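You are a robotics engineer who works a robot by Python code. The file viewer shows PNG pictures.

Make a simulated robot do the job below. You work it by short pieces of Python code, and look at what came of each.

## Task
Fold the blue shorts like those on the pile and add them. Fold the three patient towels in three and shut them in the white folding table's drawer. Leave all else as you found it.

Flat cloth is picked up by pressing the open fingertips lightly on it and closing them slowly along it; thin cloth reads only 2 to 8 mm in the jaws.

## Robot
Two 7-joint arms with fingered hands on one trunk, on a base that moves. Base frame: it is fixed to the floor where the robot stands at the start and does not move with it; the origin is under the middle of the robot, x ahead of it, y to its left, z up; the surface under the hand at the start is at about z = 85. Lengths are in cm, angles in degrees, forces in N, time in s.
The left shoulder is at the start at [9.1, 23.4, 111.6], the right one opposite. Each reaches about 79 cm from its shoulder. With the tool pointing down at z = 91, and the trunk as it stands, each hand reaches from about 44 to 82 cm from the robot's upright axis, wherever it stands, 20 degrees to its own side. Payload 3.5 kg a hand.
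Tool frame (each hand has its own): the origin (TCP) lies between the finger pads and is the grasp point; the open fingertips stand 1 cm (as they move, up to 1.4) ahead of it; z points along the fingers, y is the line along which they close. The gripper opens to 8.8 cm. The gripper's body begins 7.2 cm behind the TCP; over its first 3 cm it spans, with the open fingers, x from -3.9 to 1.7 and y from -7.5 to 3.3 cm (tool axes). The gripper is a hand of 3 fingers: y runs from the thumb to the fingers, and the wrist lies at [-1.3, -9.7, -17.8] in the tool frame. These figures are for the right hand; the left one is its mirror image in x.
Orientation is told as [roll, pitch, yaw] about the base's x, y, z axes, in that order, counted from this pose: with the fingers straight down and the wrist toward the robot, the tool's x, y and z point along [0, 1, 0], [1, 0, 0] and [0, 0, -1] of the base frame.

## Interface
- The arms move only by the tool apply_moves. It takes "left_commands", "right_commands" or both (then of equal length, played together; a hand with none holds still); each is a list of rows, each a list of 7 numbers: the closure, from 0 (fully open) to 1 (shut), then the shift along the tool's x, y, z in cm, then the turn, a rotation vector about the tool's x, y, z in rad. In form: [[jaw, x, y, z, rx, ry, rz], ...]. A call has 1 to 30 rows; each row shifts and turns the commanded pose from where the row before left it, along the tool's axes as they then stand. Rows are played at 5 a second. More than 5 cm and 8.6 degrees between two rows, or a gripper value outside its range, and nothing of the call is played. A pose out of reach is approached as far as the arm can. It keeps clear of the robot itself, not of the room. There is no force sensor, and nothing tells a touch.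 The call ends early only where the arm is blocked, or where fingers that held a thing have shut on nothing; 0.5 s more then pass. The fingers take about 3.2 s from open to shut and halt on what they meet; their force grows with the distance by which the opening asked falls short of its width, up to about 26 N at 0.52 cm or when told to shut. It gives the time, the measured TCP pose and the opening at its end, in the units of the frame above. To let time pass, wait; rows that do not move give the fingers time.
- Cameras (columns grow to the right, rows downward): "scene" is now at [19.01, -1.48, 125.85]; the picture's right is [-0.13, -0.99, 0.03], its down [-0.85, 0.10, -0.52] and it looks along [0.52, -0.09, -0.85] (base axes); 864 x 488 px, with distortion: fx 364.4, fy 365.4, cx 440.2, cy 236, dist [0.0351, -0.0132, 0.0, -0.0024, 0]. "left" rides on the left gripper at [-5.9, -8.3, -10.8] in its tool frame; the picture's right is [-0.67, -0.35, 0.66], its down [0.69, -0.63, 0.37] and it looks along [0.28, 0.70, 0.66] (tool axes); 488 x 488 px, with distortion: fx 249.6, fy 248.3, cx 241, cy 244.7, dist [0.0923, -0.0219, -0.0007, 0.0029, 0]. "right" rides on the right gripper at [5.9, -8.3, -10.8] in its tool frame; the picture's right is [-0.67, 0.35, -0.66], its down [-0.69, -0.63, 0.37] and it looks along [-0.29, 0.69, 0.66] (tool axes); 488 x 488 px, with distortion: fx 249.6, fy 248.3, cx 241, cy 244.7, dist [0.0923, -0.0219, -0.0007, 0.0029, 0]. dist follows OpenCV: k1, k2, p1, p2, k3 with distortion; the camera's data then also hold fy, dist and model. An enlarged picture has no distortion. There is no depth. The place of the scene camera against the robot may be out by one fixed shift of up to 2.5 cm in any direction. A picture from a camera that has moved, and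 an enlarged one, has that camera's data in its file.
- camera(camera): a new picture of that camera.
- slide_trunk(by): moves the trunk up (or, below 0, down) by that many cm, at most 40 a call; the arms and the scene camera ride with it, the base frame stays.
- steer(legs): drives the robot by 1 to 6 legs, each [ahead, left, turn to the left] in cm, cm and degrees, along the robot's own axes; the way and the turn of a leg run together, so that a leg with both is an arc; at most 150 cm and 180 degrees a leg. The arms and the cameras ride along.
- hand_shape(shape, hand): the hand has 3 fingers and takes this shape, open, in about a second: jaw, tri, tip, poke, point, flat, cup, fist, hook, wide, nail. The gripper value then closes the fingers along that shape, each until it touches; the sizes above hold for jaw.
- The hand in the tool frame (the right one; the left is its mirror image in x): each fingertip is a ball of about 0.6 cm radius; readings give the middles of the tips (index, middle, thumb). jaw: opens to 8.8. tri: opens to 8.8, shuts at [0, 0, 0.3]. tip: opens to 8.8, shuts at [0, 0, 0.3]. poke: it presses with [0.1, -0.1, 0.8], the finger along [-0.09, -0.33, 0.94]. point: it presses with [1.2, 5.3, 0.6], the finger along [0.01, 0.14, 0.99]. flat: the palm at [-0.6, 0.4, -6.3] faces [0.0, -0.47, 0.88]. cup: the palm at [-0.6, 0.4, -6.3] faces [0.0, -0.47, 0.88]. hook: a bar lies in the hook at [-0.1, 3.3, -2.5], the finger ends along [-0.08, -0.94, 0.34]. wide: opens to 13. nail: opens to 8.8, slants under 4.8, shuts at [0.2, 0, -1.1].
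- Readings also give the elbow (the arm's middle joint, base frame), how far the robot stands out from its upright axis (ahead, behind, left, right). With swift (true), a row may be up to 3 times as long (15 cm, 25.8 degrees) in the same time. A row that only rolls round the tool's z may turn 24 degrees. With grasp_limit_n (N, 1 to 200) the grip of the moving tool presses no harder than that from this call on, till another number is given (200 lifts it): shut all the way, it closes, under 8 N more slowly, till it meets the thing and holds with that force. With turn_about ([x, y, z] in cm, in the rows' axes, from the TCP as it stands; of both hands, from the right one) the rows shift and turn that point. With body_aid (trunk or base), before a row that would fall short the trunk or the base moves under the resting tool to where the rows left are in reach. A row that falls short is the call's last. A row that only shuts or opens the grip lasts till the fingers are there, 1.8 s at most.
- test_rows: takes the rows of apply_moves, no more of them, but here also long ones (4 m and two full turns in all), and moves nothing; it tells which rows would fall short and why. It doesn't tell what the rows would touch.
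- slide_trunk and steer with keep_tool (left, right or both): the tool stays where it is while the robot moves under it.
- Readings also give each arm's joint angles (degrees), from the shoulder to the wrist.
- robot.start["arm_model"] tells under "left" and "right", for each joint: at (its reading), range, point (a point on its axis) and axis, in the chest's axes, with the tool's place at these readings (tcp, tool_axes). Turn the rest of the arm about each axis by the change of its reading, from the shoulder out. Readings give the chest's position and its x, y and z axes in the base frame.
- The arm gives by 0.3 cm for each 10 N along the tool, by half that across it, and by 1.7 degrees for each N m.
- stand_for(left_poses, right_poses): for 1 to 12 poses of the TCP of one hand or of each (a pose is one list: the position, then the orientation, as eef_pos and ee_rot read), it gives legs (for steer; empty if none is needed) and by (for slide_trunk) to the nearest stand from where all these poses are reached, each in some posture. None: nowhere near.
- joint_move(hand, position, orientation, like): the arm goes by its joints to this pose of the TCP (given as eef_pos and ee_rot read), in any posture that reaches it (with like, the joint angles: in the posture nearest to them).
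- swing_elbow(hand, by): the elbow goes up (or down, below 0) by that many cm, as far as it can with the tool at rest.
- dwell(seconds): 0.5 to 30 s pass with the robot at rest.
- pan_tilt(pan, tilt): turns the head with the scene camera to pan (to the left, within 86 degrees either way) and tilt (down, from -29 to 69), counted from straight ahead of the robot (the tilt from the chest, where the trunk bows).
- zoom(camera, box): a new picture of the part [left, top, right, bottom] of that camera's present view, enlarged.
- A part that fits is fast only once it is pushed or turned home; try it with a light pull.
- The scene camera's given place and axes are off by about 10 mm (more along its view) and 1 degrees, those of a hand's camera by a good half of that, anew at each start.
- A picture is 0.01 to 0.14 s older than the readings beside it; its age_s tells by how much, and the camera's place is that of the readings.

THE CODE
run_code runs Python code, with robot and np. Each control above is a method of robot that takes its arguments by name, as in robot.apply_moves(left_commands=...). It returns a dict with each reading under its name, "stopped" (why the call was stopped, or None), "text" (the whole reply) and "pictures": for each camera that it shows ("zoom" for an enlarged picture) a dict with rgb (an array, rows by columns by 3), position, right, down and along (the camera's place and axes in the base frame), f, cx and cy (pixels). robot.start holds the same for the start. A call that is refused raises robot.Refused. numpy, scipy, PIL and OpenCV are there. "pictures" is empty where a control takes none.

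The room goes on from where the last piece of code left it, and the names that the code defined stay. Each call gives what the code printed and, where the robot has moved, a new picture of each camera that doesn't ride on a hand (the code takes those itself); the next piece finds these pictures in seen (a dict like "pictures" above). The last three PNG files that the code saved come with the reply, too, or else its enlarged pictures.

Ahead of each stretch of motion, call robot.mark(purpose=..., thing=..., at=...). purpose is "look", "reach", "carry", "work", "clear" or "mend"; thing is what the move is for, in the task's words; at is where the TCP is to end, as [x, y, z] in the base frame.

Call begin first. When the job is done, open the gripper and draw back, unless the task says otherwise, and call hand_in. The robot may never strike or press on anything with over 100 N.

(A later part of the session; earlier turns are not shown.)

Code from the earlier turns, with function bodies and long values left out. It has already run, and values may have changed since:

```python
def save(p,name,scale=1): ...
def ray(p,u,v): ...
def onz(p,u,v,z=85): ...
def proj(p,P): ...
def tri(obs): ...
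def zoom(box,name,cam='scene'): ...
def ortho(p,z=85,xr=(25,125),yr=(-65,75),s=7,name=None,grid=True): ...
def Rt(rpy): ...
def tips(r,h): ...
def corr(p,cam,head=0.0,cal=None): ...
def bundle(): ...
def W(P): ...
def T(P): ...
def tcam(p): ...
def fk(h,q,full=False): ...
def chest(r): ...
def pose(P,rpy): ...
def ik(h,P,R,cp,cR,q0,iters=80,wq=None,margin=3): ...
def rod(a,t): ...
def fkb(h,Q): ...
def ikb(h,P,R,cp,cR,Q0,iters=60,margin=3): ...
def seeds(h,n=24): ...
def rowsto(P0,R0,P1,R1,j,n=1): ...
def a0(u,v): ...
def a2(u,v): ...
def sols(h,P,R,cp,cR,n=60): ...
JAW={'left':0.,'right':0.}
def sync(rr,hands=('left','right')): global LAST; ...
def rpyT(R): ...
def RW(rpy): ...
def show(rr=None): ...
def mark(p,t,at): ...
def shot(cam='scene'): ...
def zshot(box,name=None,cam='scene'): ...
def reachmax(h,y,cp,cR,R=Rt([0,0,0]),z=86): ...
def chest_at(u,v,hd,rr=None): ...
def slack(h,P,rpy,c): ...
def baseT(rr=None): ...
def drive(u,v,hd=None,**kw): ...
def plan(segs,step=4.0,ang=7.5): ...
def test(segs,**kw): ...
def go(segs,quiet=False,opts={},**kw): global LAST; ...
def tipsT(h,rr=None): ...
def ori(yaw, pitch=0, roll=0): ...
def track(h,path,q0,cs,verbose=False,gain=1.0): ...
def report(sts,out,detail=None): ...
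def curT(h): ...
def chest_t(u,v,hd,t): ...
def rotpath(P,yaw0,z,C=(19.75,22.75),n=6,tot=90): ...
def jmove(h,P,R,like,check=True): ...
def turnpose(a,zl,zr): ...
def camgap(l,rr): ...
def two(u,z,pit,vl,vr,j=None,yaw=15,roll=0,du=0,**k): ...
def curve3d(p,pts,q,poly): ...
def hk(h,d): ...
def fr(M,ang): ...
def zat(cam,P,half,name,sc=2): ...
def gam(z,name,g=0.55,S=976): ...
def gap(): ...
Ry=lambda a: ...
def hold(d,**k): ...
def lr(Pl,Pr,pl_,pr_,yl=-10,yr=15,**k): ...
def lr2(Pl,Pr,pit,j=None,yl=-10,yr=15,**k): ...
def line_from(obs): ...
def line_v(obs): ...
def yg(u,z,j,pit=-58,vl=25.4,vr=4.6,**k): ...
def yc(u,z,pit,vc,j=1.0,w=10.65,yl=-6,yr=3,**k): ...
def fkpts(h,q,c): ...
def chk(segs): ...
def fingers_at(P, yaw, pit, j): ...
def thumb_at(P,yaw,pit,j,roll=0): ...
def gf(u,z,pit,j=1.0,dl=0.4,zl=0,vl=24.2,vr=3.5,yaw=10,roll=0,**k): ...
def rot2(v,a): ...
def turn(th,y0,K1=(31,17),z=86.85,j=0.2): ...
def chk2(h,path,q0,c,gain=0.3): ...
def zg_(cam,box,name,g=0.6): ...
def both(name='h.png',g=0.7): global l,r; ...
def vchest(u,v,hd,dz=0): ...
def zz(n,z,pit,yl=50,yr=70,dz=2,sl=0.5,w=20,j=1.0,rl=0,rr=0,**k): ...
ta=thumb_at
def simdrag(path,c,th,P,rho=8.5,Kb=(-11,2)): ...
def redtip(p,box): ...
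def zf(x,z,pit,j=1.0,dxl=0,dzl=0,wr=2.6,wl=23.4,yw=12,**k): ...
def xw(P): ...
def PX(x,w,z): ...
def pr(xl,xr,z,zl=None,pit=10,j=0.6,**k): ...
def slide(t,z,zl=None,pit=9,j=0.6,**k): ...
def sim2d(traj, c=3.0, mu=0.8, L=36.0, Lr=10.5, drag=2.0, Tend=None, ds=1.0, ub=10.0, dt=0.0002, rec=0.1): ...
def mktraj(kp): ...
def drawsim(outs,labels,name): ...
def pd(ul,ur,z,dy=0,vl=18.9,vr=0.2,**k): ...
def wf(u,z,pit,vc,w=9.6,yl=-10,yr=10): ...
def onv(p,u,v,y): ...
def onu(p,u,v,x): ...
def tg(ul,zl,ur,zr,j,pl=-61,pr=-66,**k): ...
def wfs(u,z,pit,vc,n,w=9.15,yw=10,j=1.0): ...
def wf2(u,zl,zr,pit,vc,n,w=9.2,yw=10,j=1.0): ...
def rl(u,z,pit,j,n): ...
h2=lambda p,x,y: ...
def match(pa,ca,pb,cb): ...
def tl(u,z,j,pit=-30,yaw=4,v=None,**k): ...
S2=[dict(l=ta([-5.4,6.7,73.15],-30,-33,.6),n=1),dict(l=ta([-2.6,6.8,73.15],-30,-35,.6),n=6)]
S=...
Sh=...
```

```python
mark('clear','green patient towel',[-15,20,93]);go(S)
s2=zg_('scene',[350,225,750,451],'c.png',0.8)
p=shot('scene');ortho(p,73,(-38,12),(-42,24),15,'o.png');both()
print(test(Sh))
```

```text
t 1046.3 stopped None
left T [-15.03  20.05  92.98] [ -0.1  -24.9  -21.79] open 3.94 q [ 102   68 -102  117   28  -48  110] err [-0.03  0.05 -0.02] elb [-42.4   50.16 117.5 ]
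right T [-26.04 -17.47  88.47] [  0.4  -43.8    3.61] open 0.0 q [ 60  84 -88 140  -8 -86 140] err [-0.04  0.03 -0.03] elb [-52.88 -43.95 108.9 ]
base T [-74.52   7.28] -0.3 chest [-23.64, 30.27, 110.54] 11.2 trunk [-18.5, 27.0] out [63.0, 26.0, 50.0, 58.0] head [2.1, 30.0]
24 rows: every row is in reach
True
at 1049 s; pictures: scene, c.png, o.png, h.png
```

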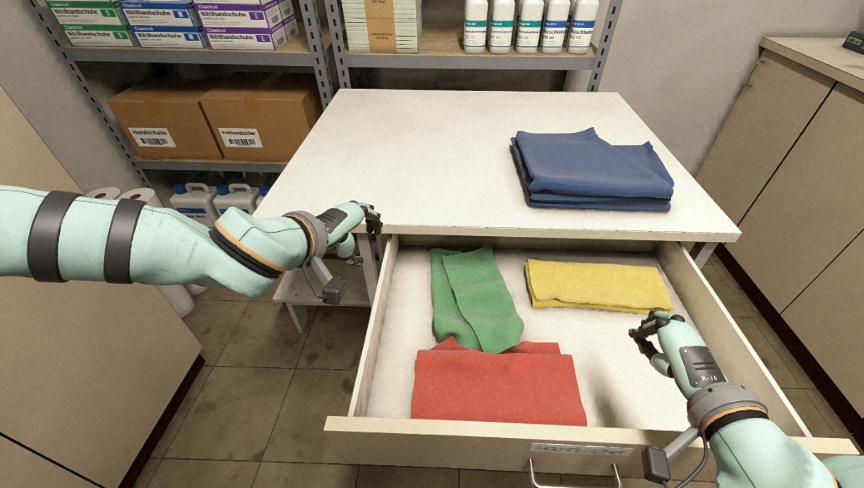

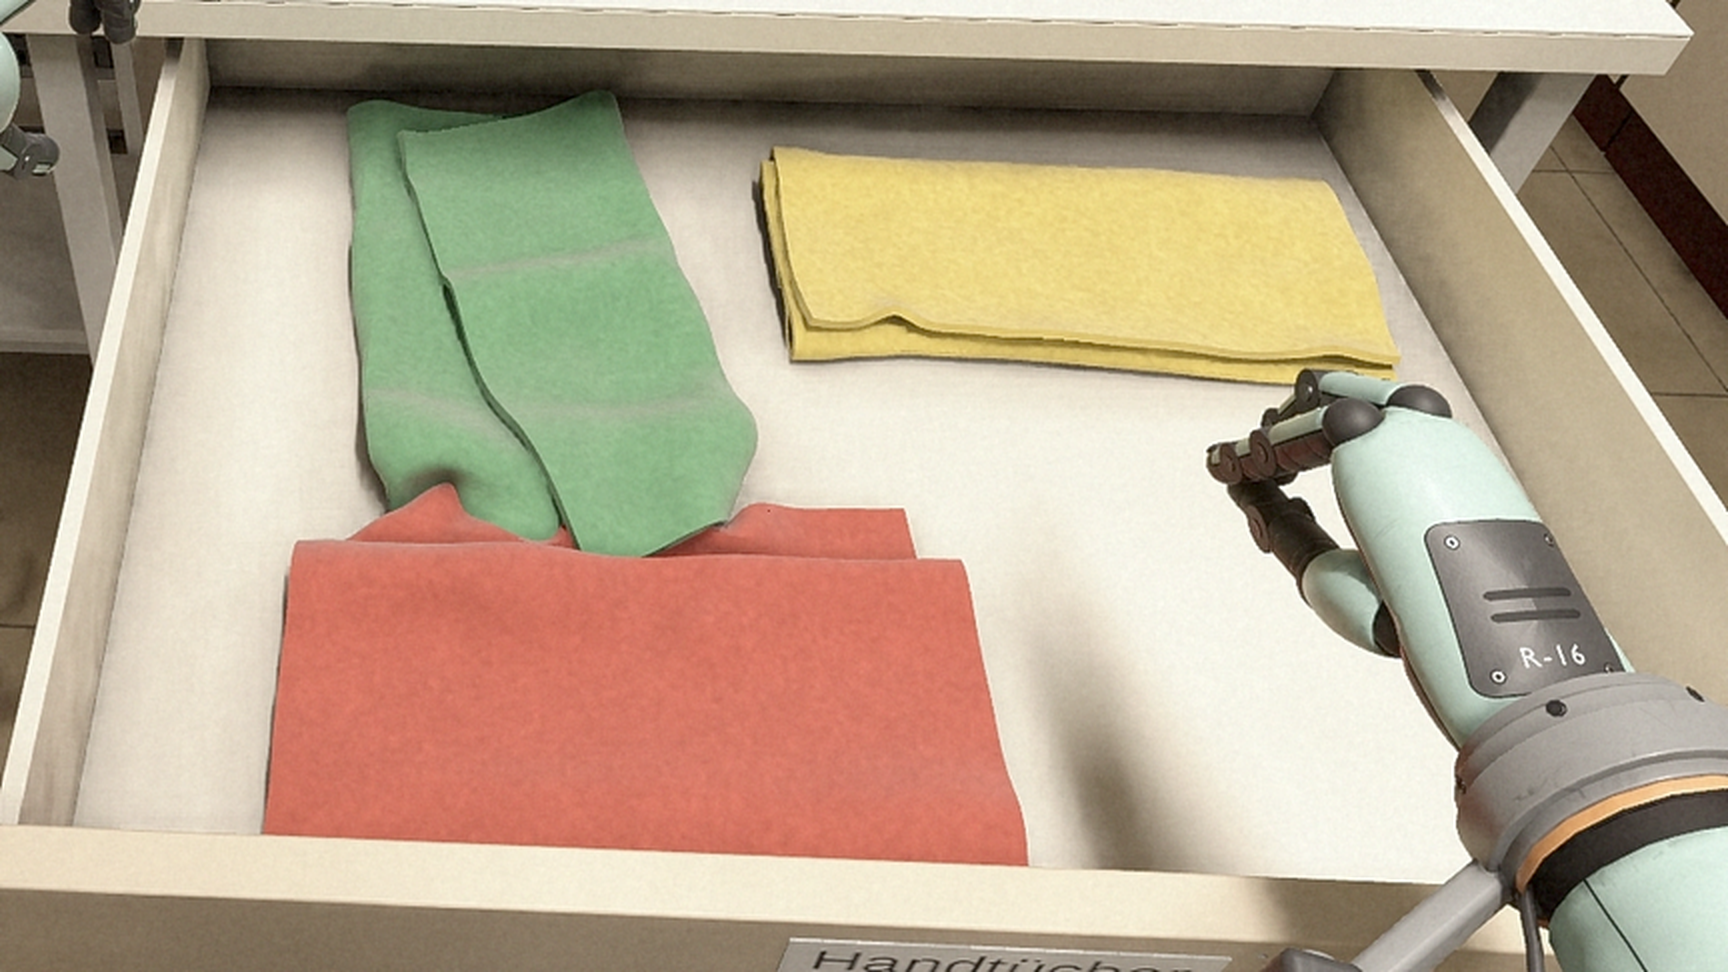

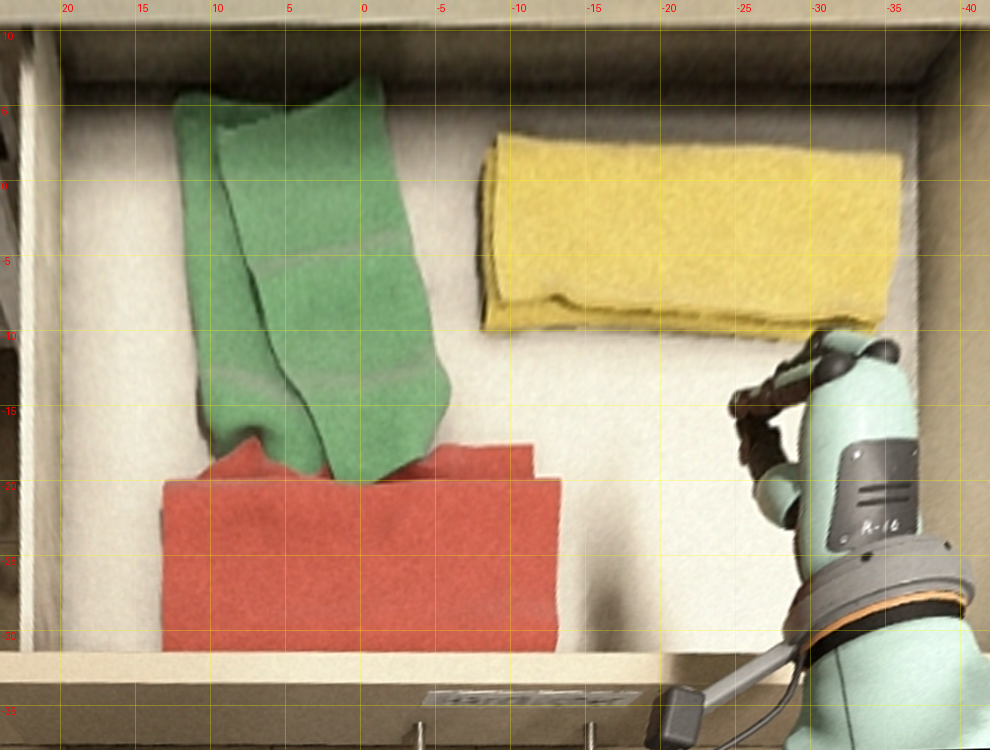

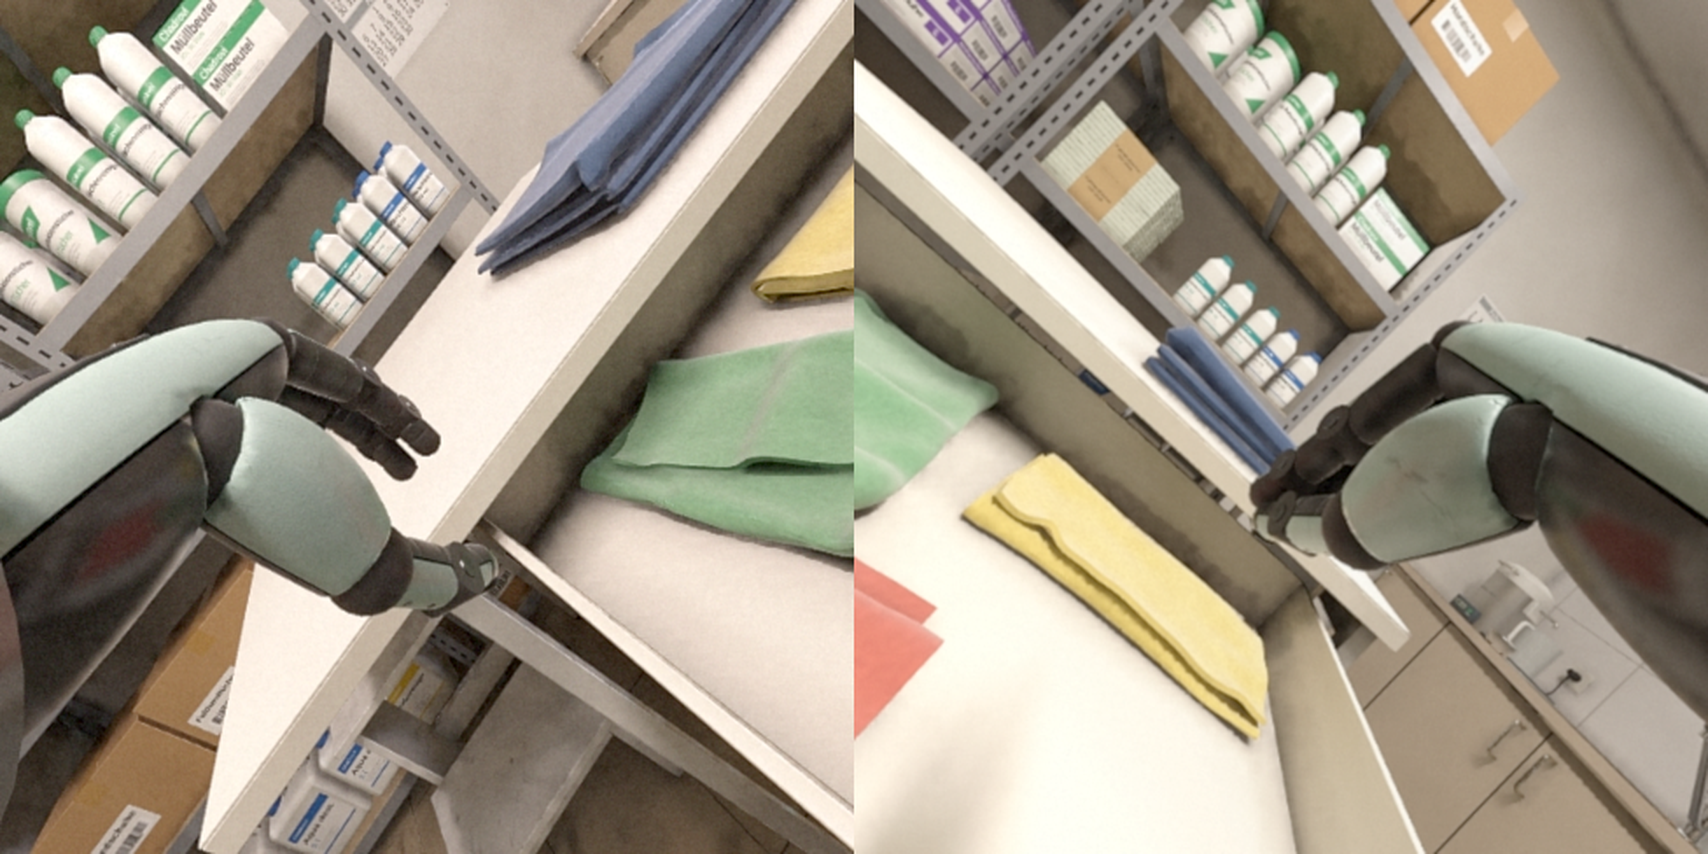

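```python
mark('reach','drawer',[-38.7,-17.8,76.5]);rr=go(Sh[:3])
if not rr['stopped'] and abs(T(rr['right_eef_pos'])[2]-76.5)<0.6:
    mark('work','drawer',[2.9,-17.8,75.6]);rr=go(Sh[3:])
    both()
```

```text
t 1051.4 stopped None
left T [-15.05  20.    92.98] [ -0.1  -24.9  -21.79] open 3.94 q [ 102   68 -102  117   28  -48  110] err [-0.05 -0.   -0.02] elb [-42.4   50.16 117.5 ]
right T [-38.8  -17.69  76.5 ] [  0.5  -58.    -0.59] open 0.0 q [  29   64  -95  124  -39 -118  161] err [-0.1   0.11  0.  ] elb [-58.62 -41.93  95.  ]
base T [-74.52   7.28] -0.3 chest [-23.67, 30.28, 110.5] 11.2 trunk [-18.5, 27.0] out [63.0, 26.0, 50.0, 56.0] head [2.1, 30.0]
t 1054.7 stopped None
left T [-15.06  20.01  92.98] [ -0.1  -24.9  -21.79] open 3.94 q [ 102   68 -102  117   28  -48  110] err [-0.06  0.01 -0.02] elb [-42.4   50.16 117.5 ]
right T [-16.21 -17.76  75.54] [  0.3  -67.8   -0.09] open 0.0 q [ 45  50 -82  86 -43 -91 165] err [-0.21  0.04 -0.06] elb [-49.68 -35.56  93.1 ]
base T [-74.52   7.28] -0.3 chest [-23.69, 30.29, 110.55] 11.2 trunk [-18.5, 27.0] out [63.0, 26.0, 50.0, 50.0] head [2.1, 30.0]
at 1055 s; pictures: scene, h.png
```

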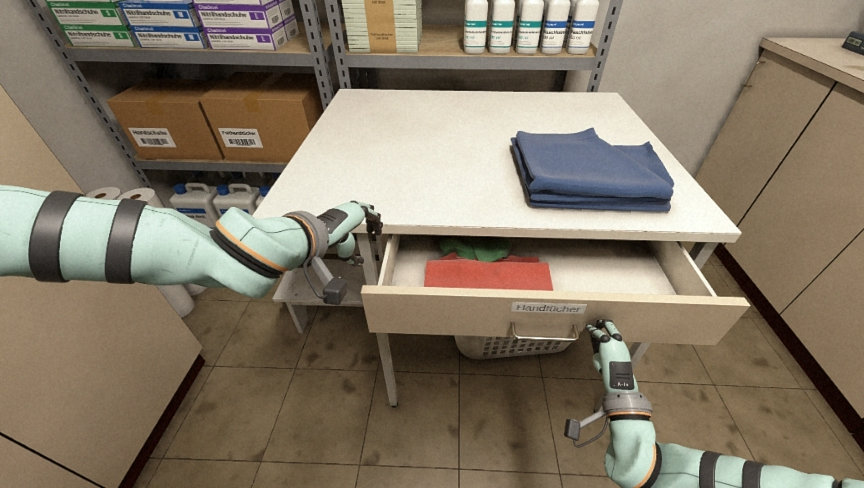

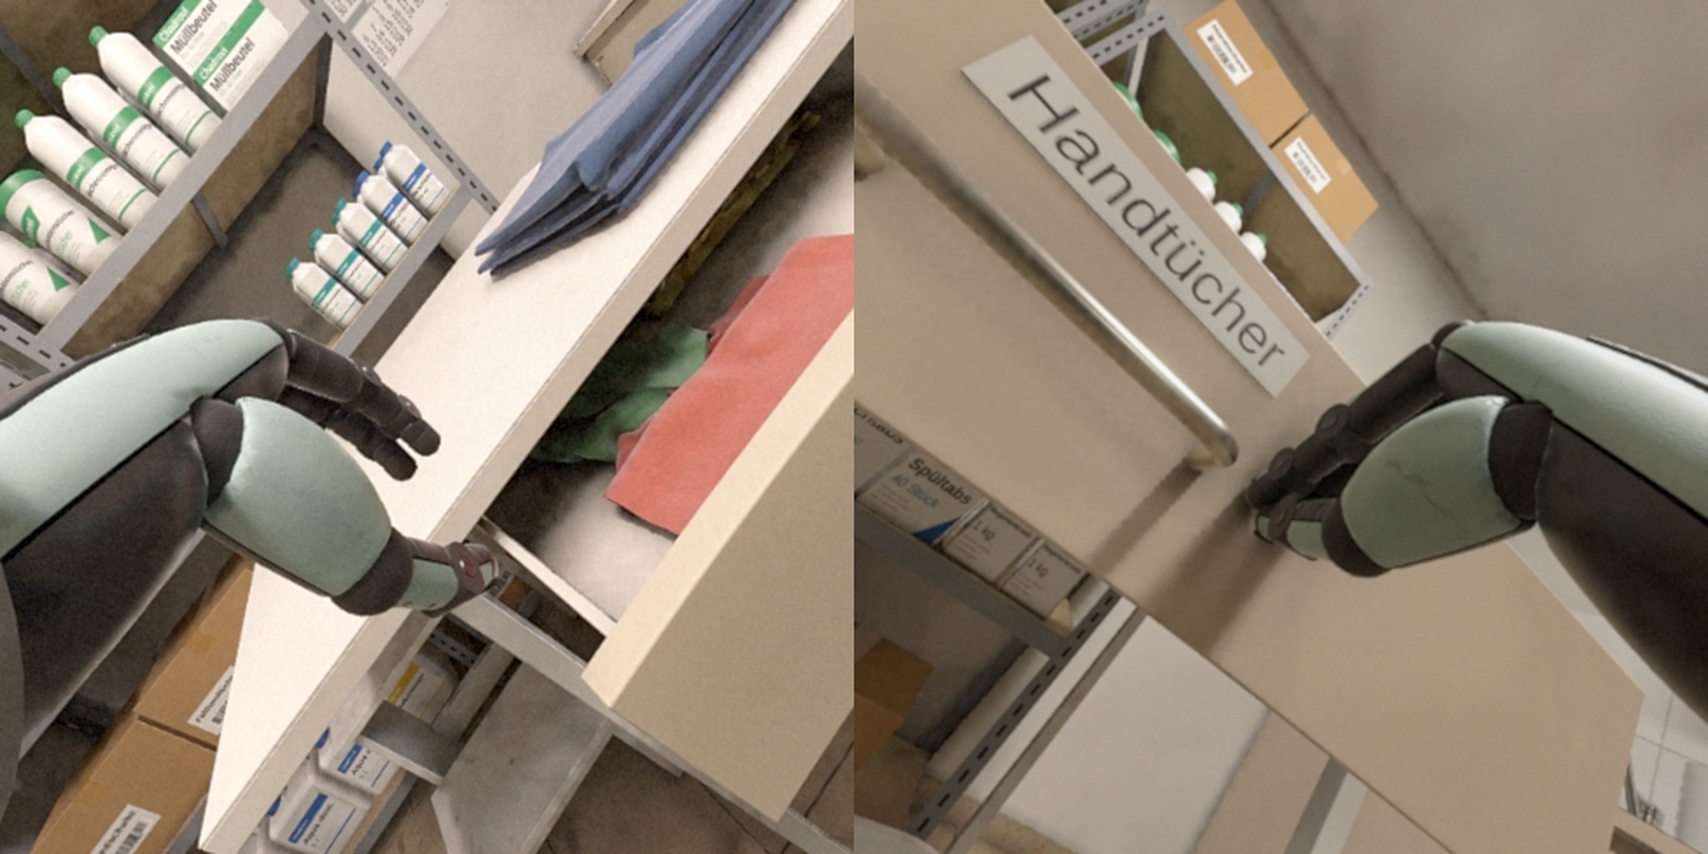

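```python
rr=robot.steer(legs=[[16,0,0]]);sync(rr);JAW['right']=1.0;show()
P=T(rr['right_eef_pos'])
if not rr['stopped']:
    S=[dict(r=([2.0,P[1],75.6],ori(0,-68),1.0),n=4),dict(r=([2.9,P[1],75.6],ori(0,-68),1.0),n=4)]
    if test(S): go(S);print(tipsT('right'))
both()
```

```text
t 1060.6 stopped None
left T [ 0.94 19.89 92.99] [ -0.1  -24.9  -21.89] open 3.94 q [ 102   68 -102  117   28  -48  110] err [0. 0. 0.] elb [-26.37  50.02 117.5 ]
right T [ -0.32 -17.82  75.55] [  0.4  -67.7   -0.19] open 0.0 q [ 45  50 -82  86 -43 -91 165] err [0. 0. 0.] elb [-33.74 -35.73  93.  ]
base T [-57.98   6.99] -0.2 chest [-8.39, 25.61, 110.55] 11.2 trunk [-18.5, 27.0] out [63.0, 25.0, 50.0, 50.0] head [2.1, 30.0]
8 rows: every row is in reach
t 1062.5 stopped None
left T [ 0.92 19.85 92.97] [ -0.1  -24.9  -21.89] open 3.94 q [ 102   68 -102  117   28  -48  110] err [-0.02 -0.04 -0.02] elb [-26.37  50.02 117.5 ]
right T [  2.76 -17.81  75.57] [  0.4  -67.7   -0.29] open 0.0 q [ 48  47 -82  79 -43 -87 166] err [-0.14  0.02 -0.03] elb [-32.28 -34.35  93.  ]
base T [-57.99   6.99] -0.2 chest [-8.42, 25.59, 110.55] 11.2 trunk [-18.5, 27.0] out [63.0, 25.0, 50.0, 48.0] head [2.1, 30.0]
[[  2.86 -17.2   75.26]
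 [  2.99 -18.74  75.45]
 [  2.66 -17.98  74.88]]
at 1063 s; pictures: scene, h.png
```

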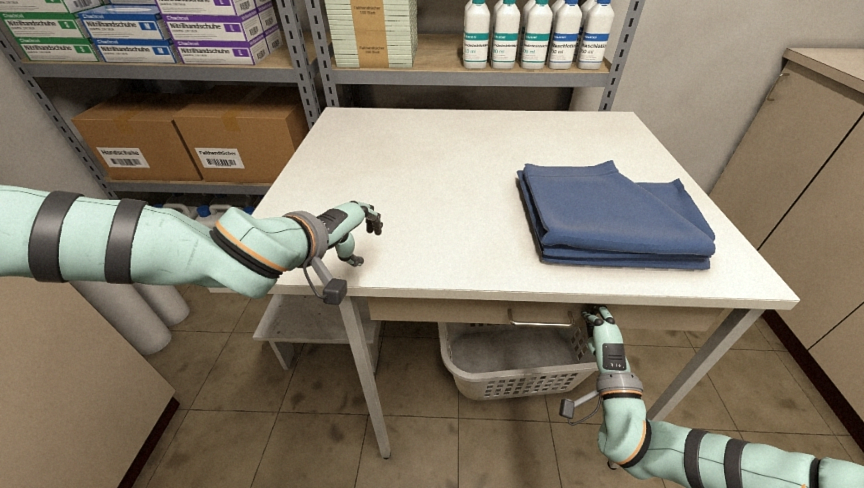

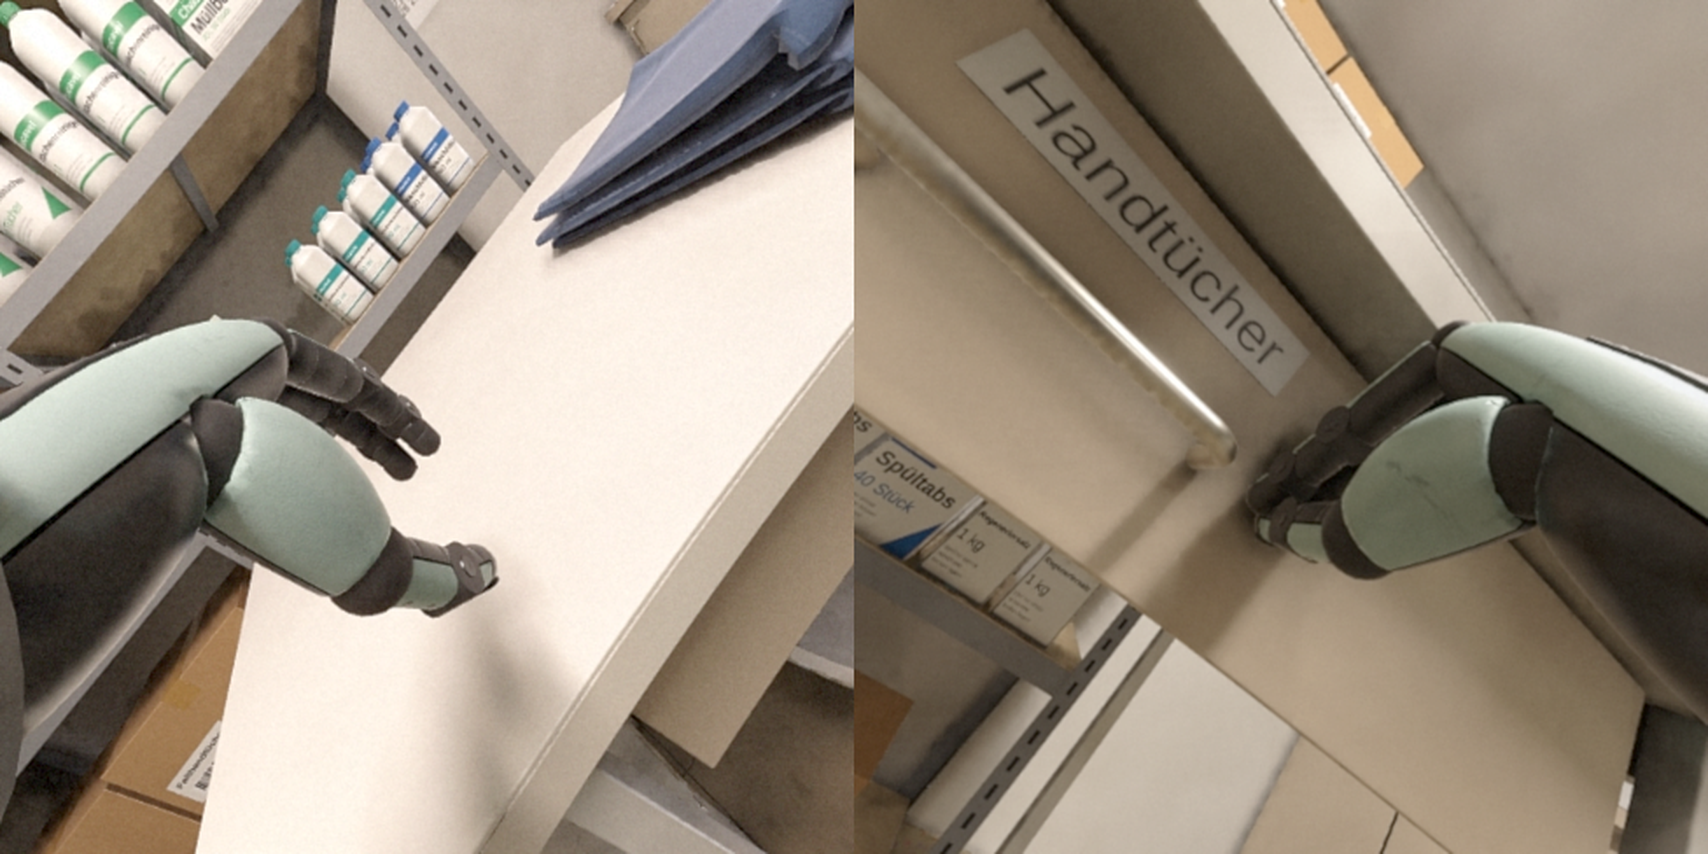

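```python
go([dict(r=([3.3,P[1],75.6],ori(0,-68),1.0),n=3)]);print(tipsT('right'))
```

```text
t 1063.5 stopped None
left T [ 0.85 19.87 93.03] [ -0.1  -25.   -21.89] open 3.94 q [ 102   68 -102  117   28  -48  110] err [-0.09 -0.03  0.04] elb [-26.37  50.02 117.5 ]
right T [  3.01 -17.8   75.58] [  0.4  -67.8   -0.29] open 0.0 q [ 48  47 -82  78 -44 -87 166] err [-0.29  0.02 -0.02] elb [-32.25 -34.13  92.9 ]
base T [-58.     6.99] -0.2 chest [-8.51, 25.63, 110.56] 11.1 trunk [-18.5, 27.0] out [63.0, 25.0, 50.0, 48.0] head [2.1, 30.0]
[[  3.11 -17.19  75.27]
 [  3.17 -18.76  75.5 ]
 [  2.91 -17.97  74.89]]
at 1064 s; pictures: scene
```

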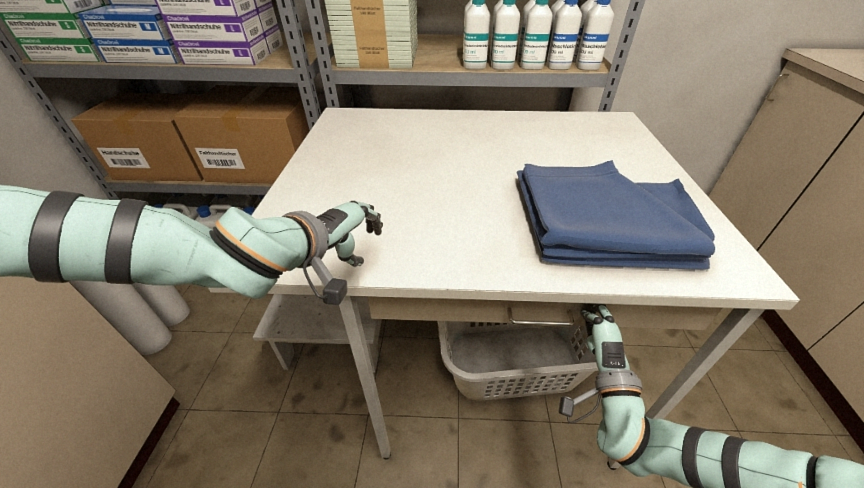

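```python
S=[dict(l=([-0.5,20.2,93.8],ori(-22,-25),.42),r=([-1.5,-17.9,76],ori(0,-66),.9),n=3),
   dict(l=([-7,22,96],ori(-20,-27),0),r=([-13,-19,80],ori(3,-54),0),n=14)]
chk(S)
if test(S):
    mark('clear','drawer',[-13,-19,80]);go(S)
    p=shot('scene');ortho(p,75.1,(-12,12),(-30,10),24,'o.png')
    s2=zg_('scene',[480,130,800,310],'a.png',0.75);both()
```

```text
l [ 0.9 19.9 93. ] e0.0 m27 elb [-26.  50. 117.] wr [-14.  27. 105.]
l [-0.5 20.2 93.8] e0.0 m24 elb [-27.  51. 118.] wr [-15.  27. 106.]
l [-7 22 96] e0.0 m7 elb [-31.  54. 118.] wr [-22.  29. 107.]
r [  3.3 -17.8  75.6] e0.0 m5 elb [-33. -34.  92.] wr [-17. -19.  73.]
r [ -1.5 -17.9  76. ] e0.0 m8 elb [-35. -37.  93.] wr [-22. -19.  74.]
r [-13 -19  80] e0.0 m16 elb [-42. -43.  99.] wr [-33. -21.  83.]
17 rows: every row is in reach
t 1067.5 stopped None
left T [-7.01 21.98 96.01] [  0.2  -26.9  -20.39] open 7.94 q [ 103   80 -101  138   30  -61  116] err [-0.01 -0.02  0.01] elb [-31.11  53.91 119.  ]
right T [-13.05 -19.06  79.96] [  0.2  -54.     2.91] open 8.56 q [ 38  72 -86 125 -35 -93 152] err [-0.05 -0.06 -0.04] elb [-39.58 -43.36 100.2 ]
base T [-57.99   6.99] -0.2 chest [-8.41, 25.57, 110.5] 11.2 trunk [-18.5, 27.0] out [56.0, 25.0, 54.0, 58.0] head [2.1, 30.0]
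at 1070 s; pictures: scene, o.png, a.png, h.png
```

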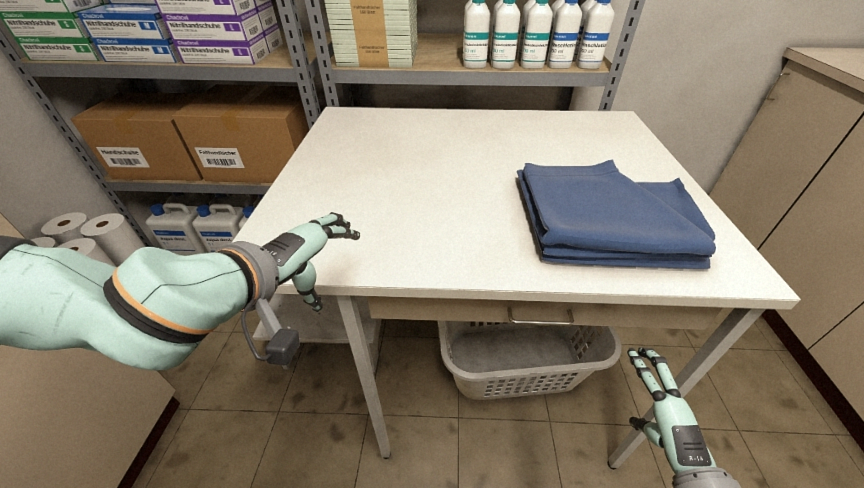

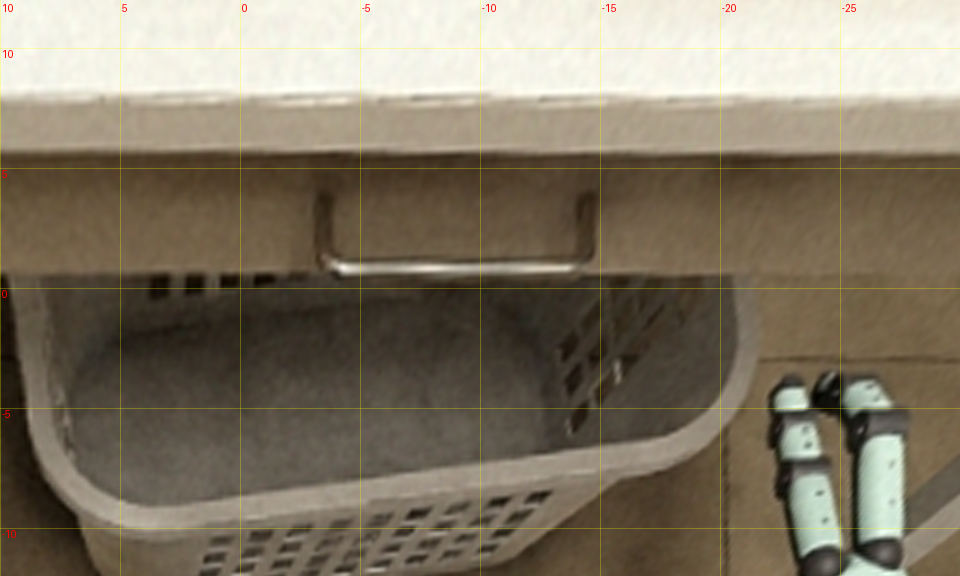

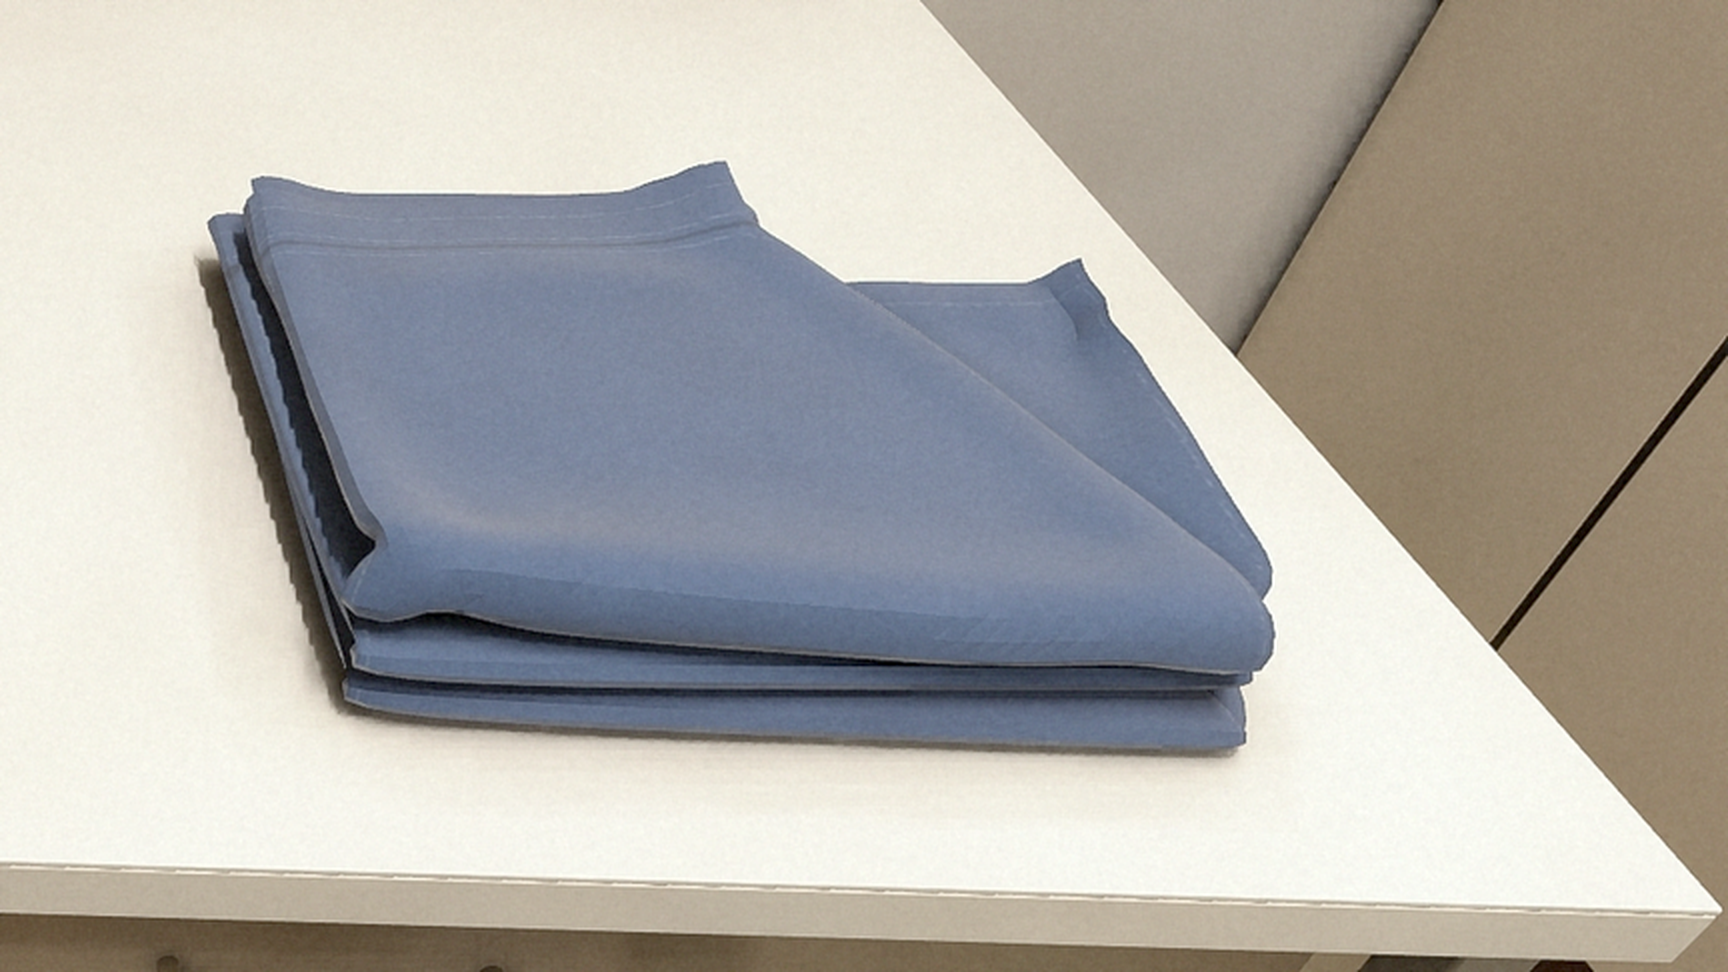

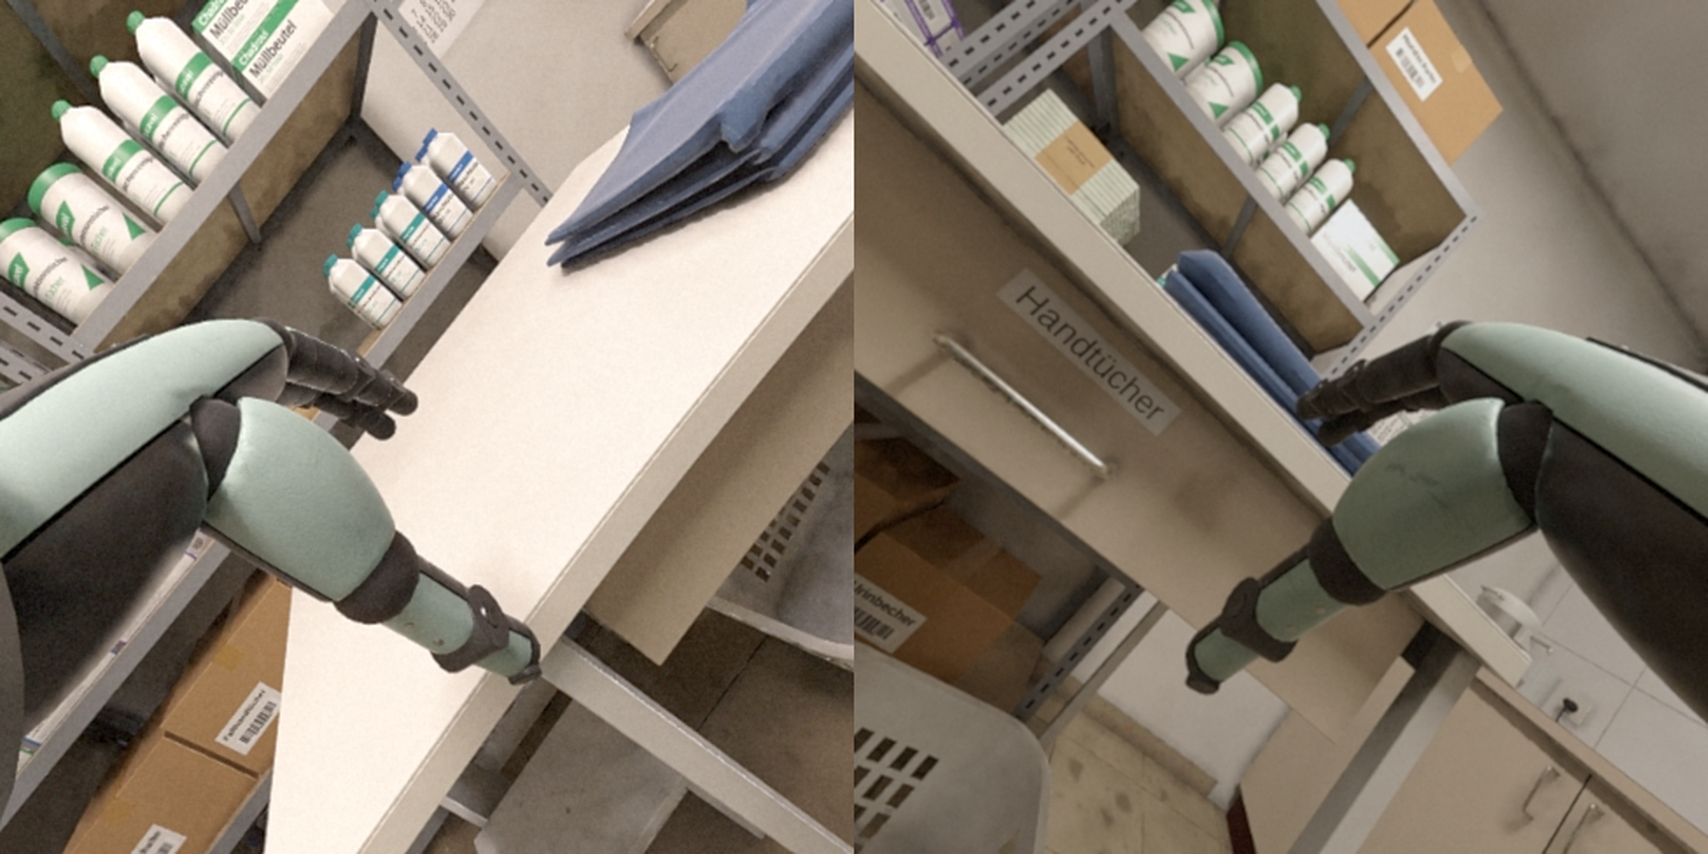

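Request:
hand_in()

```text
Handed in.
```

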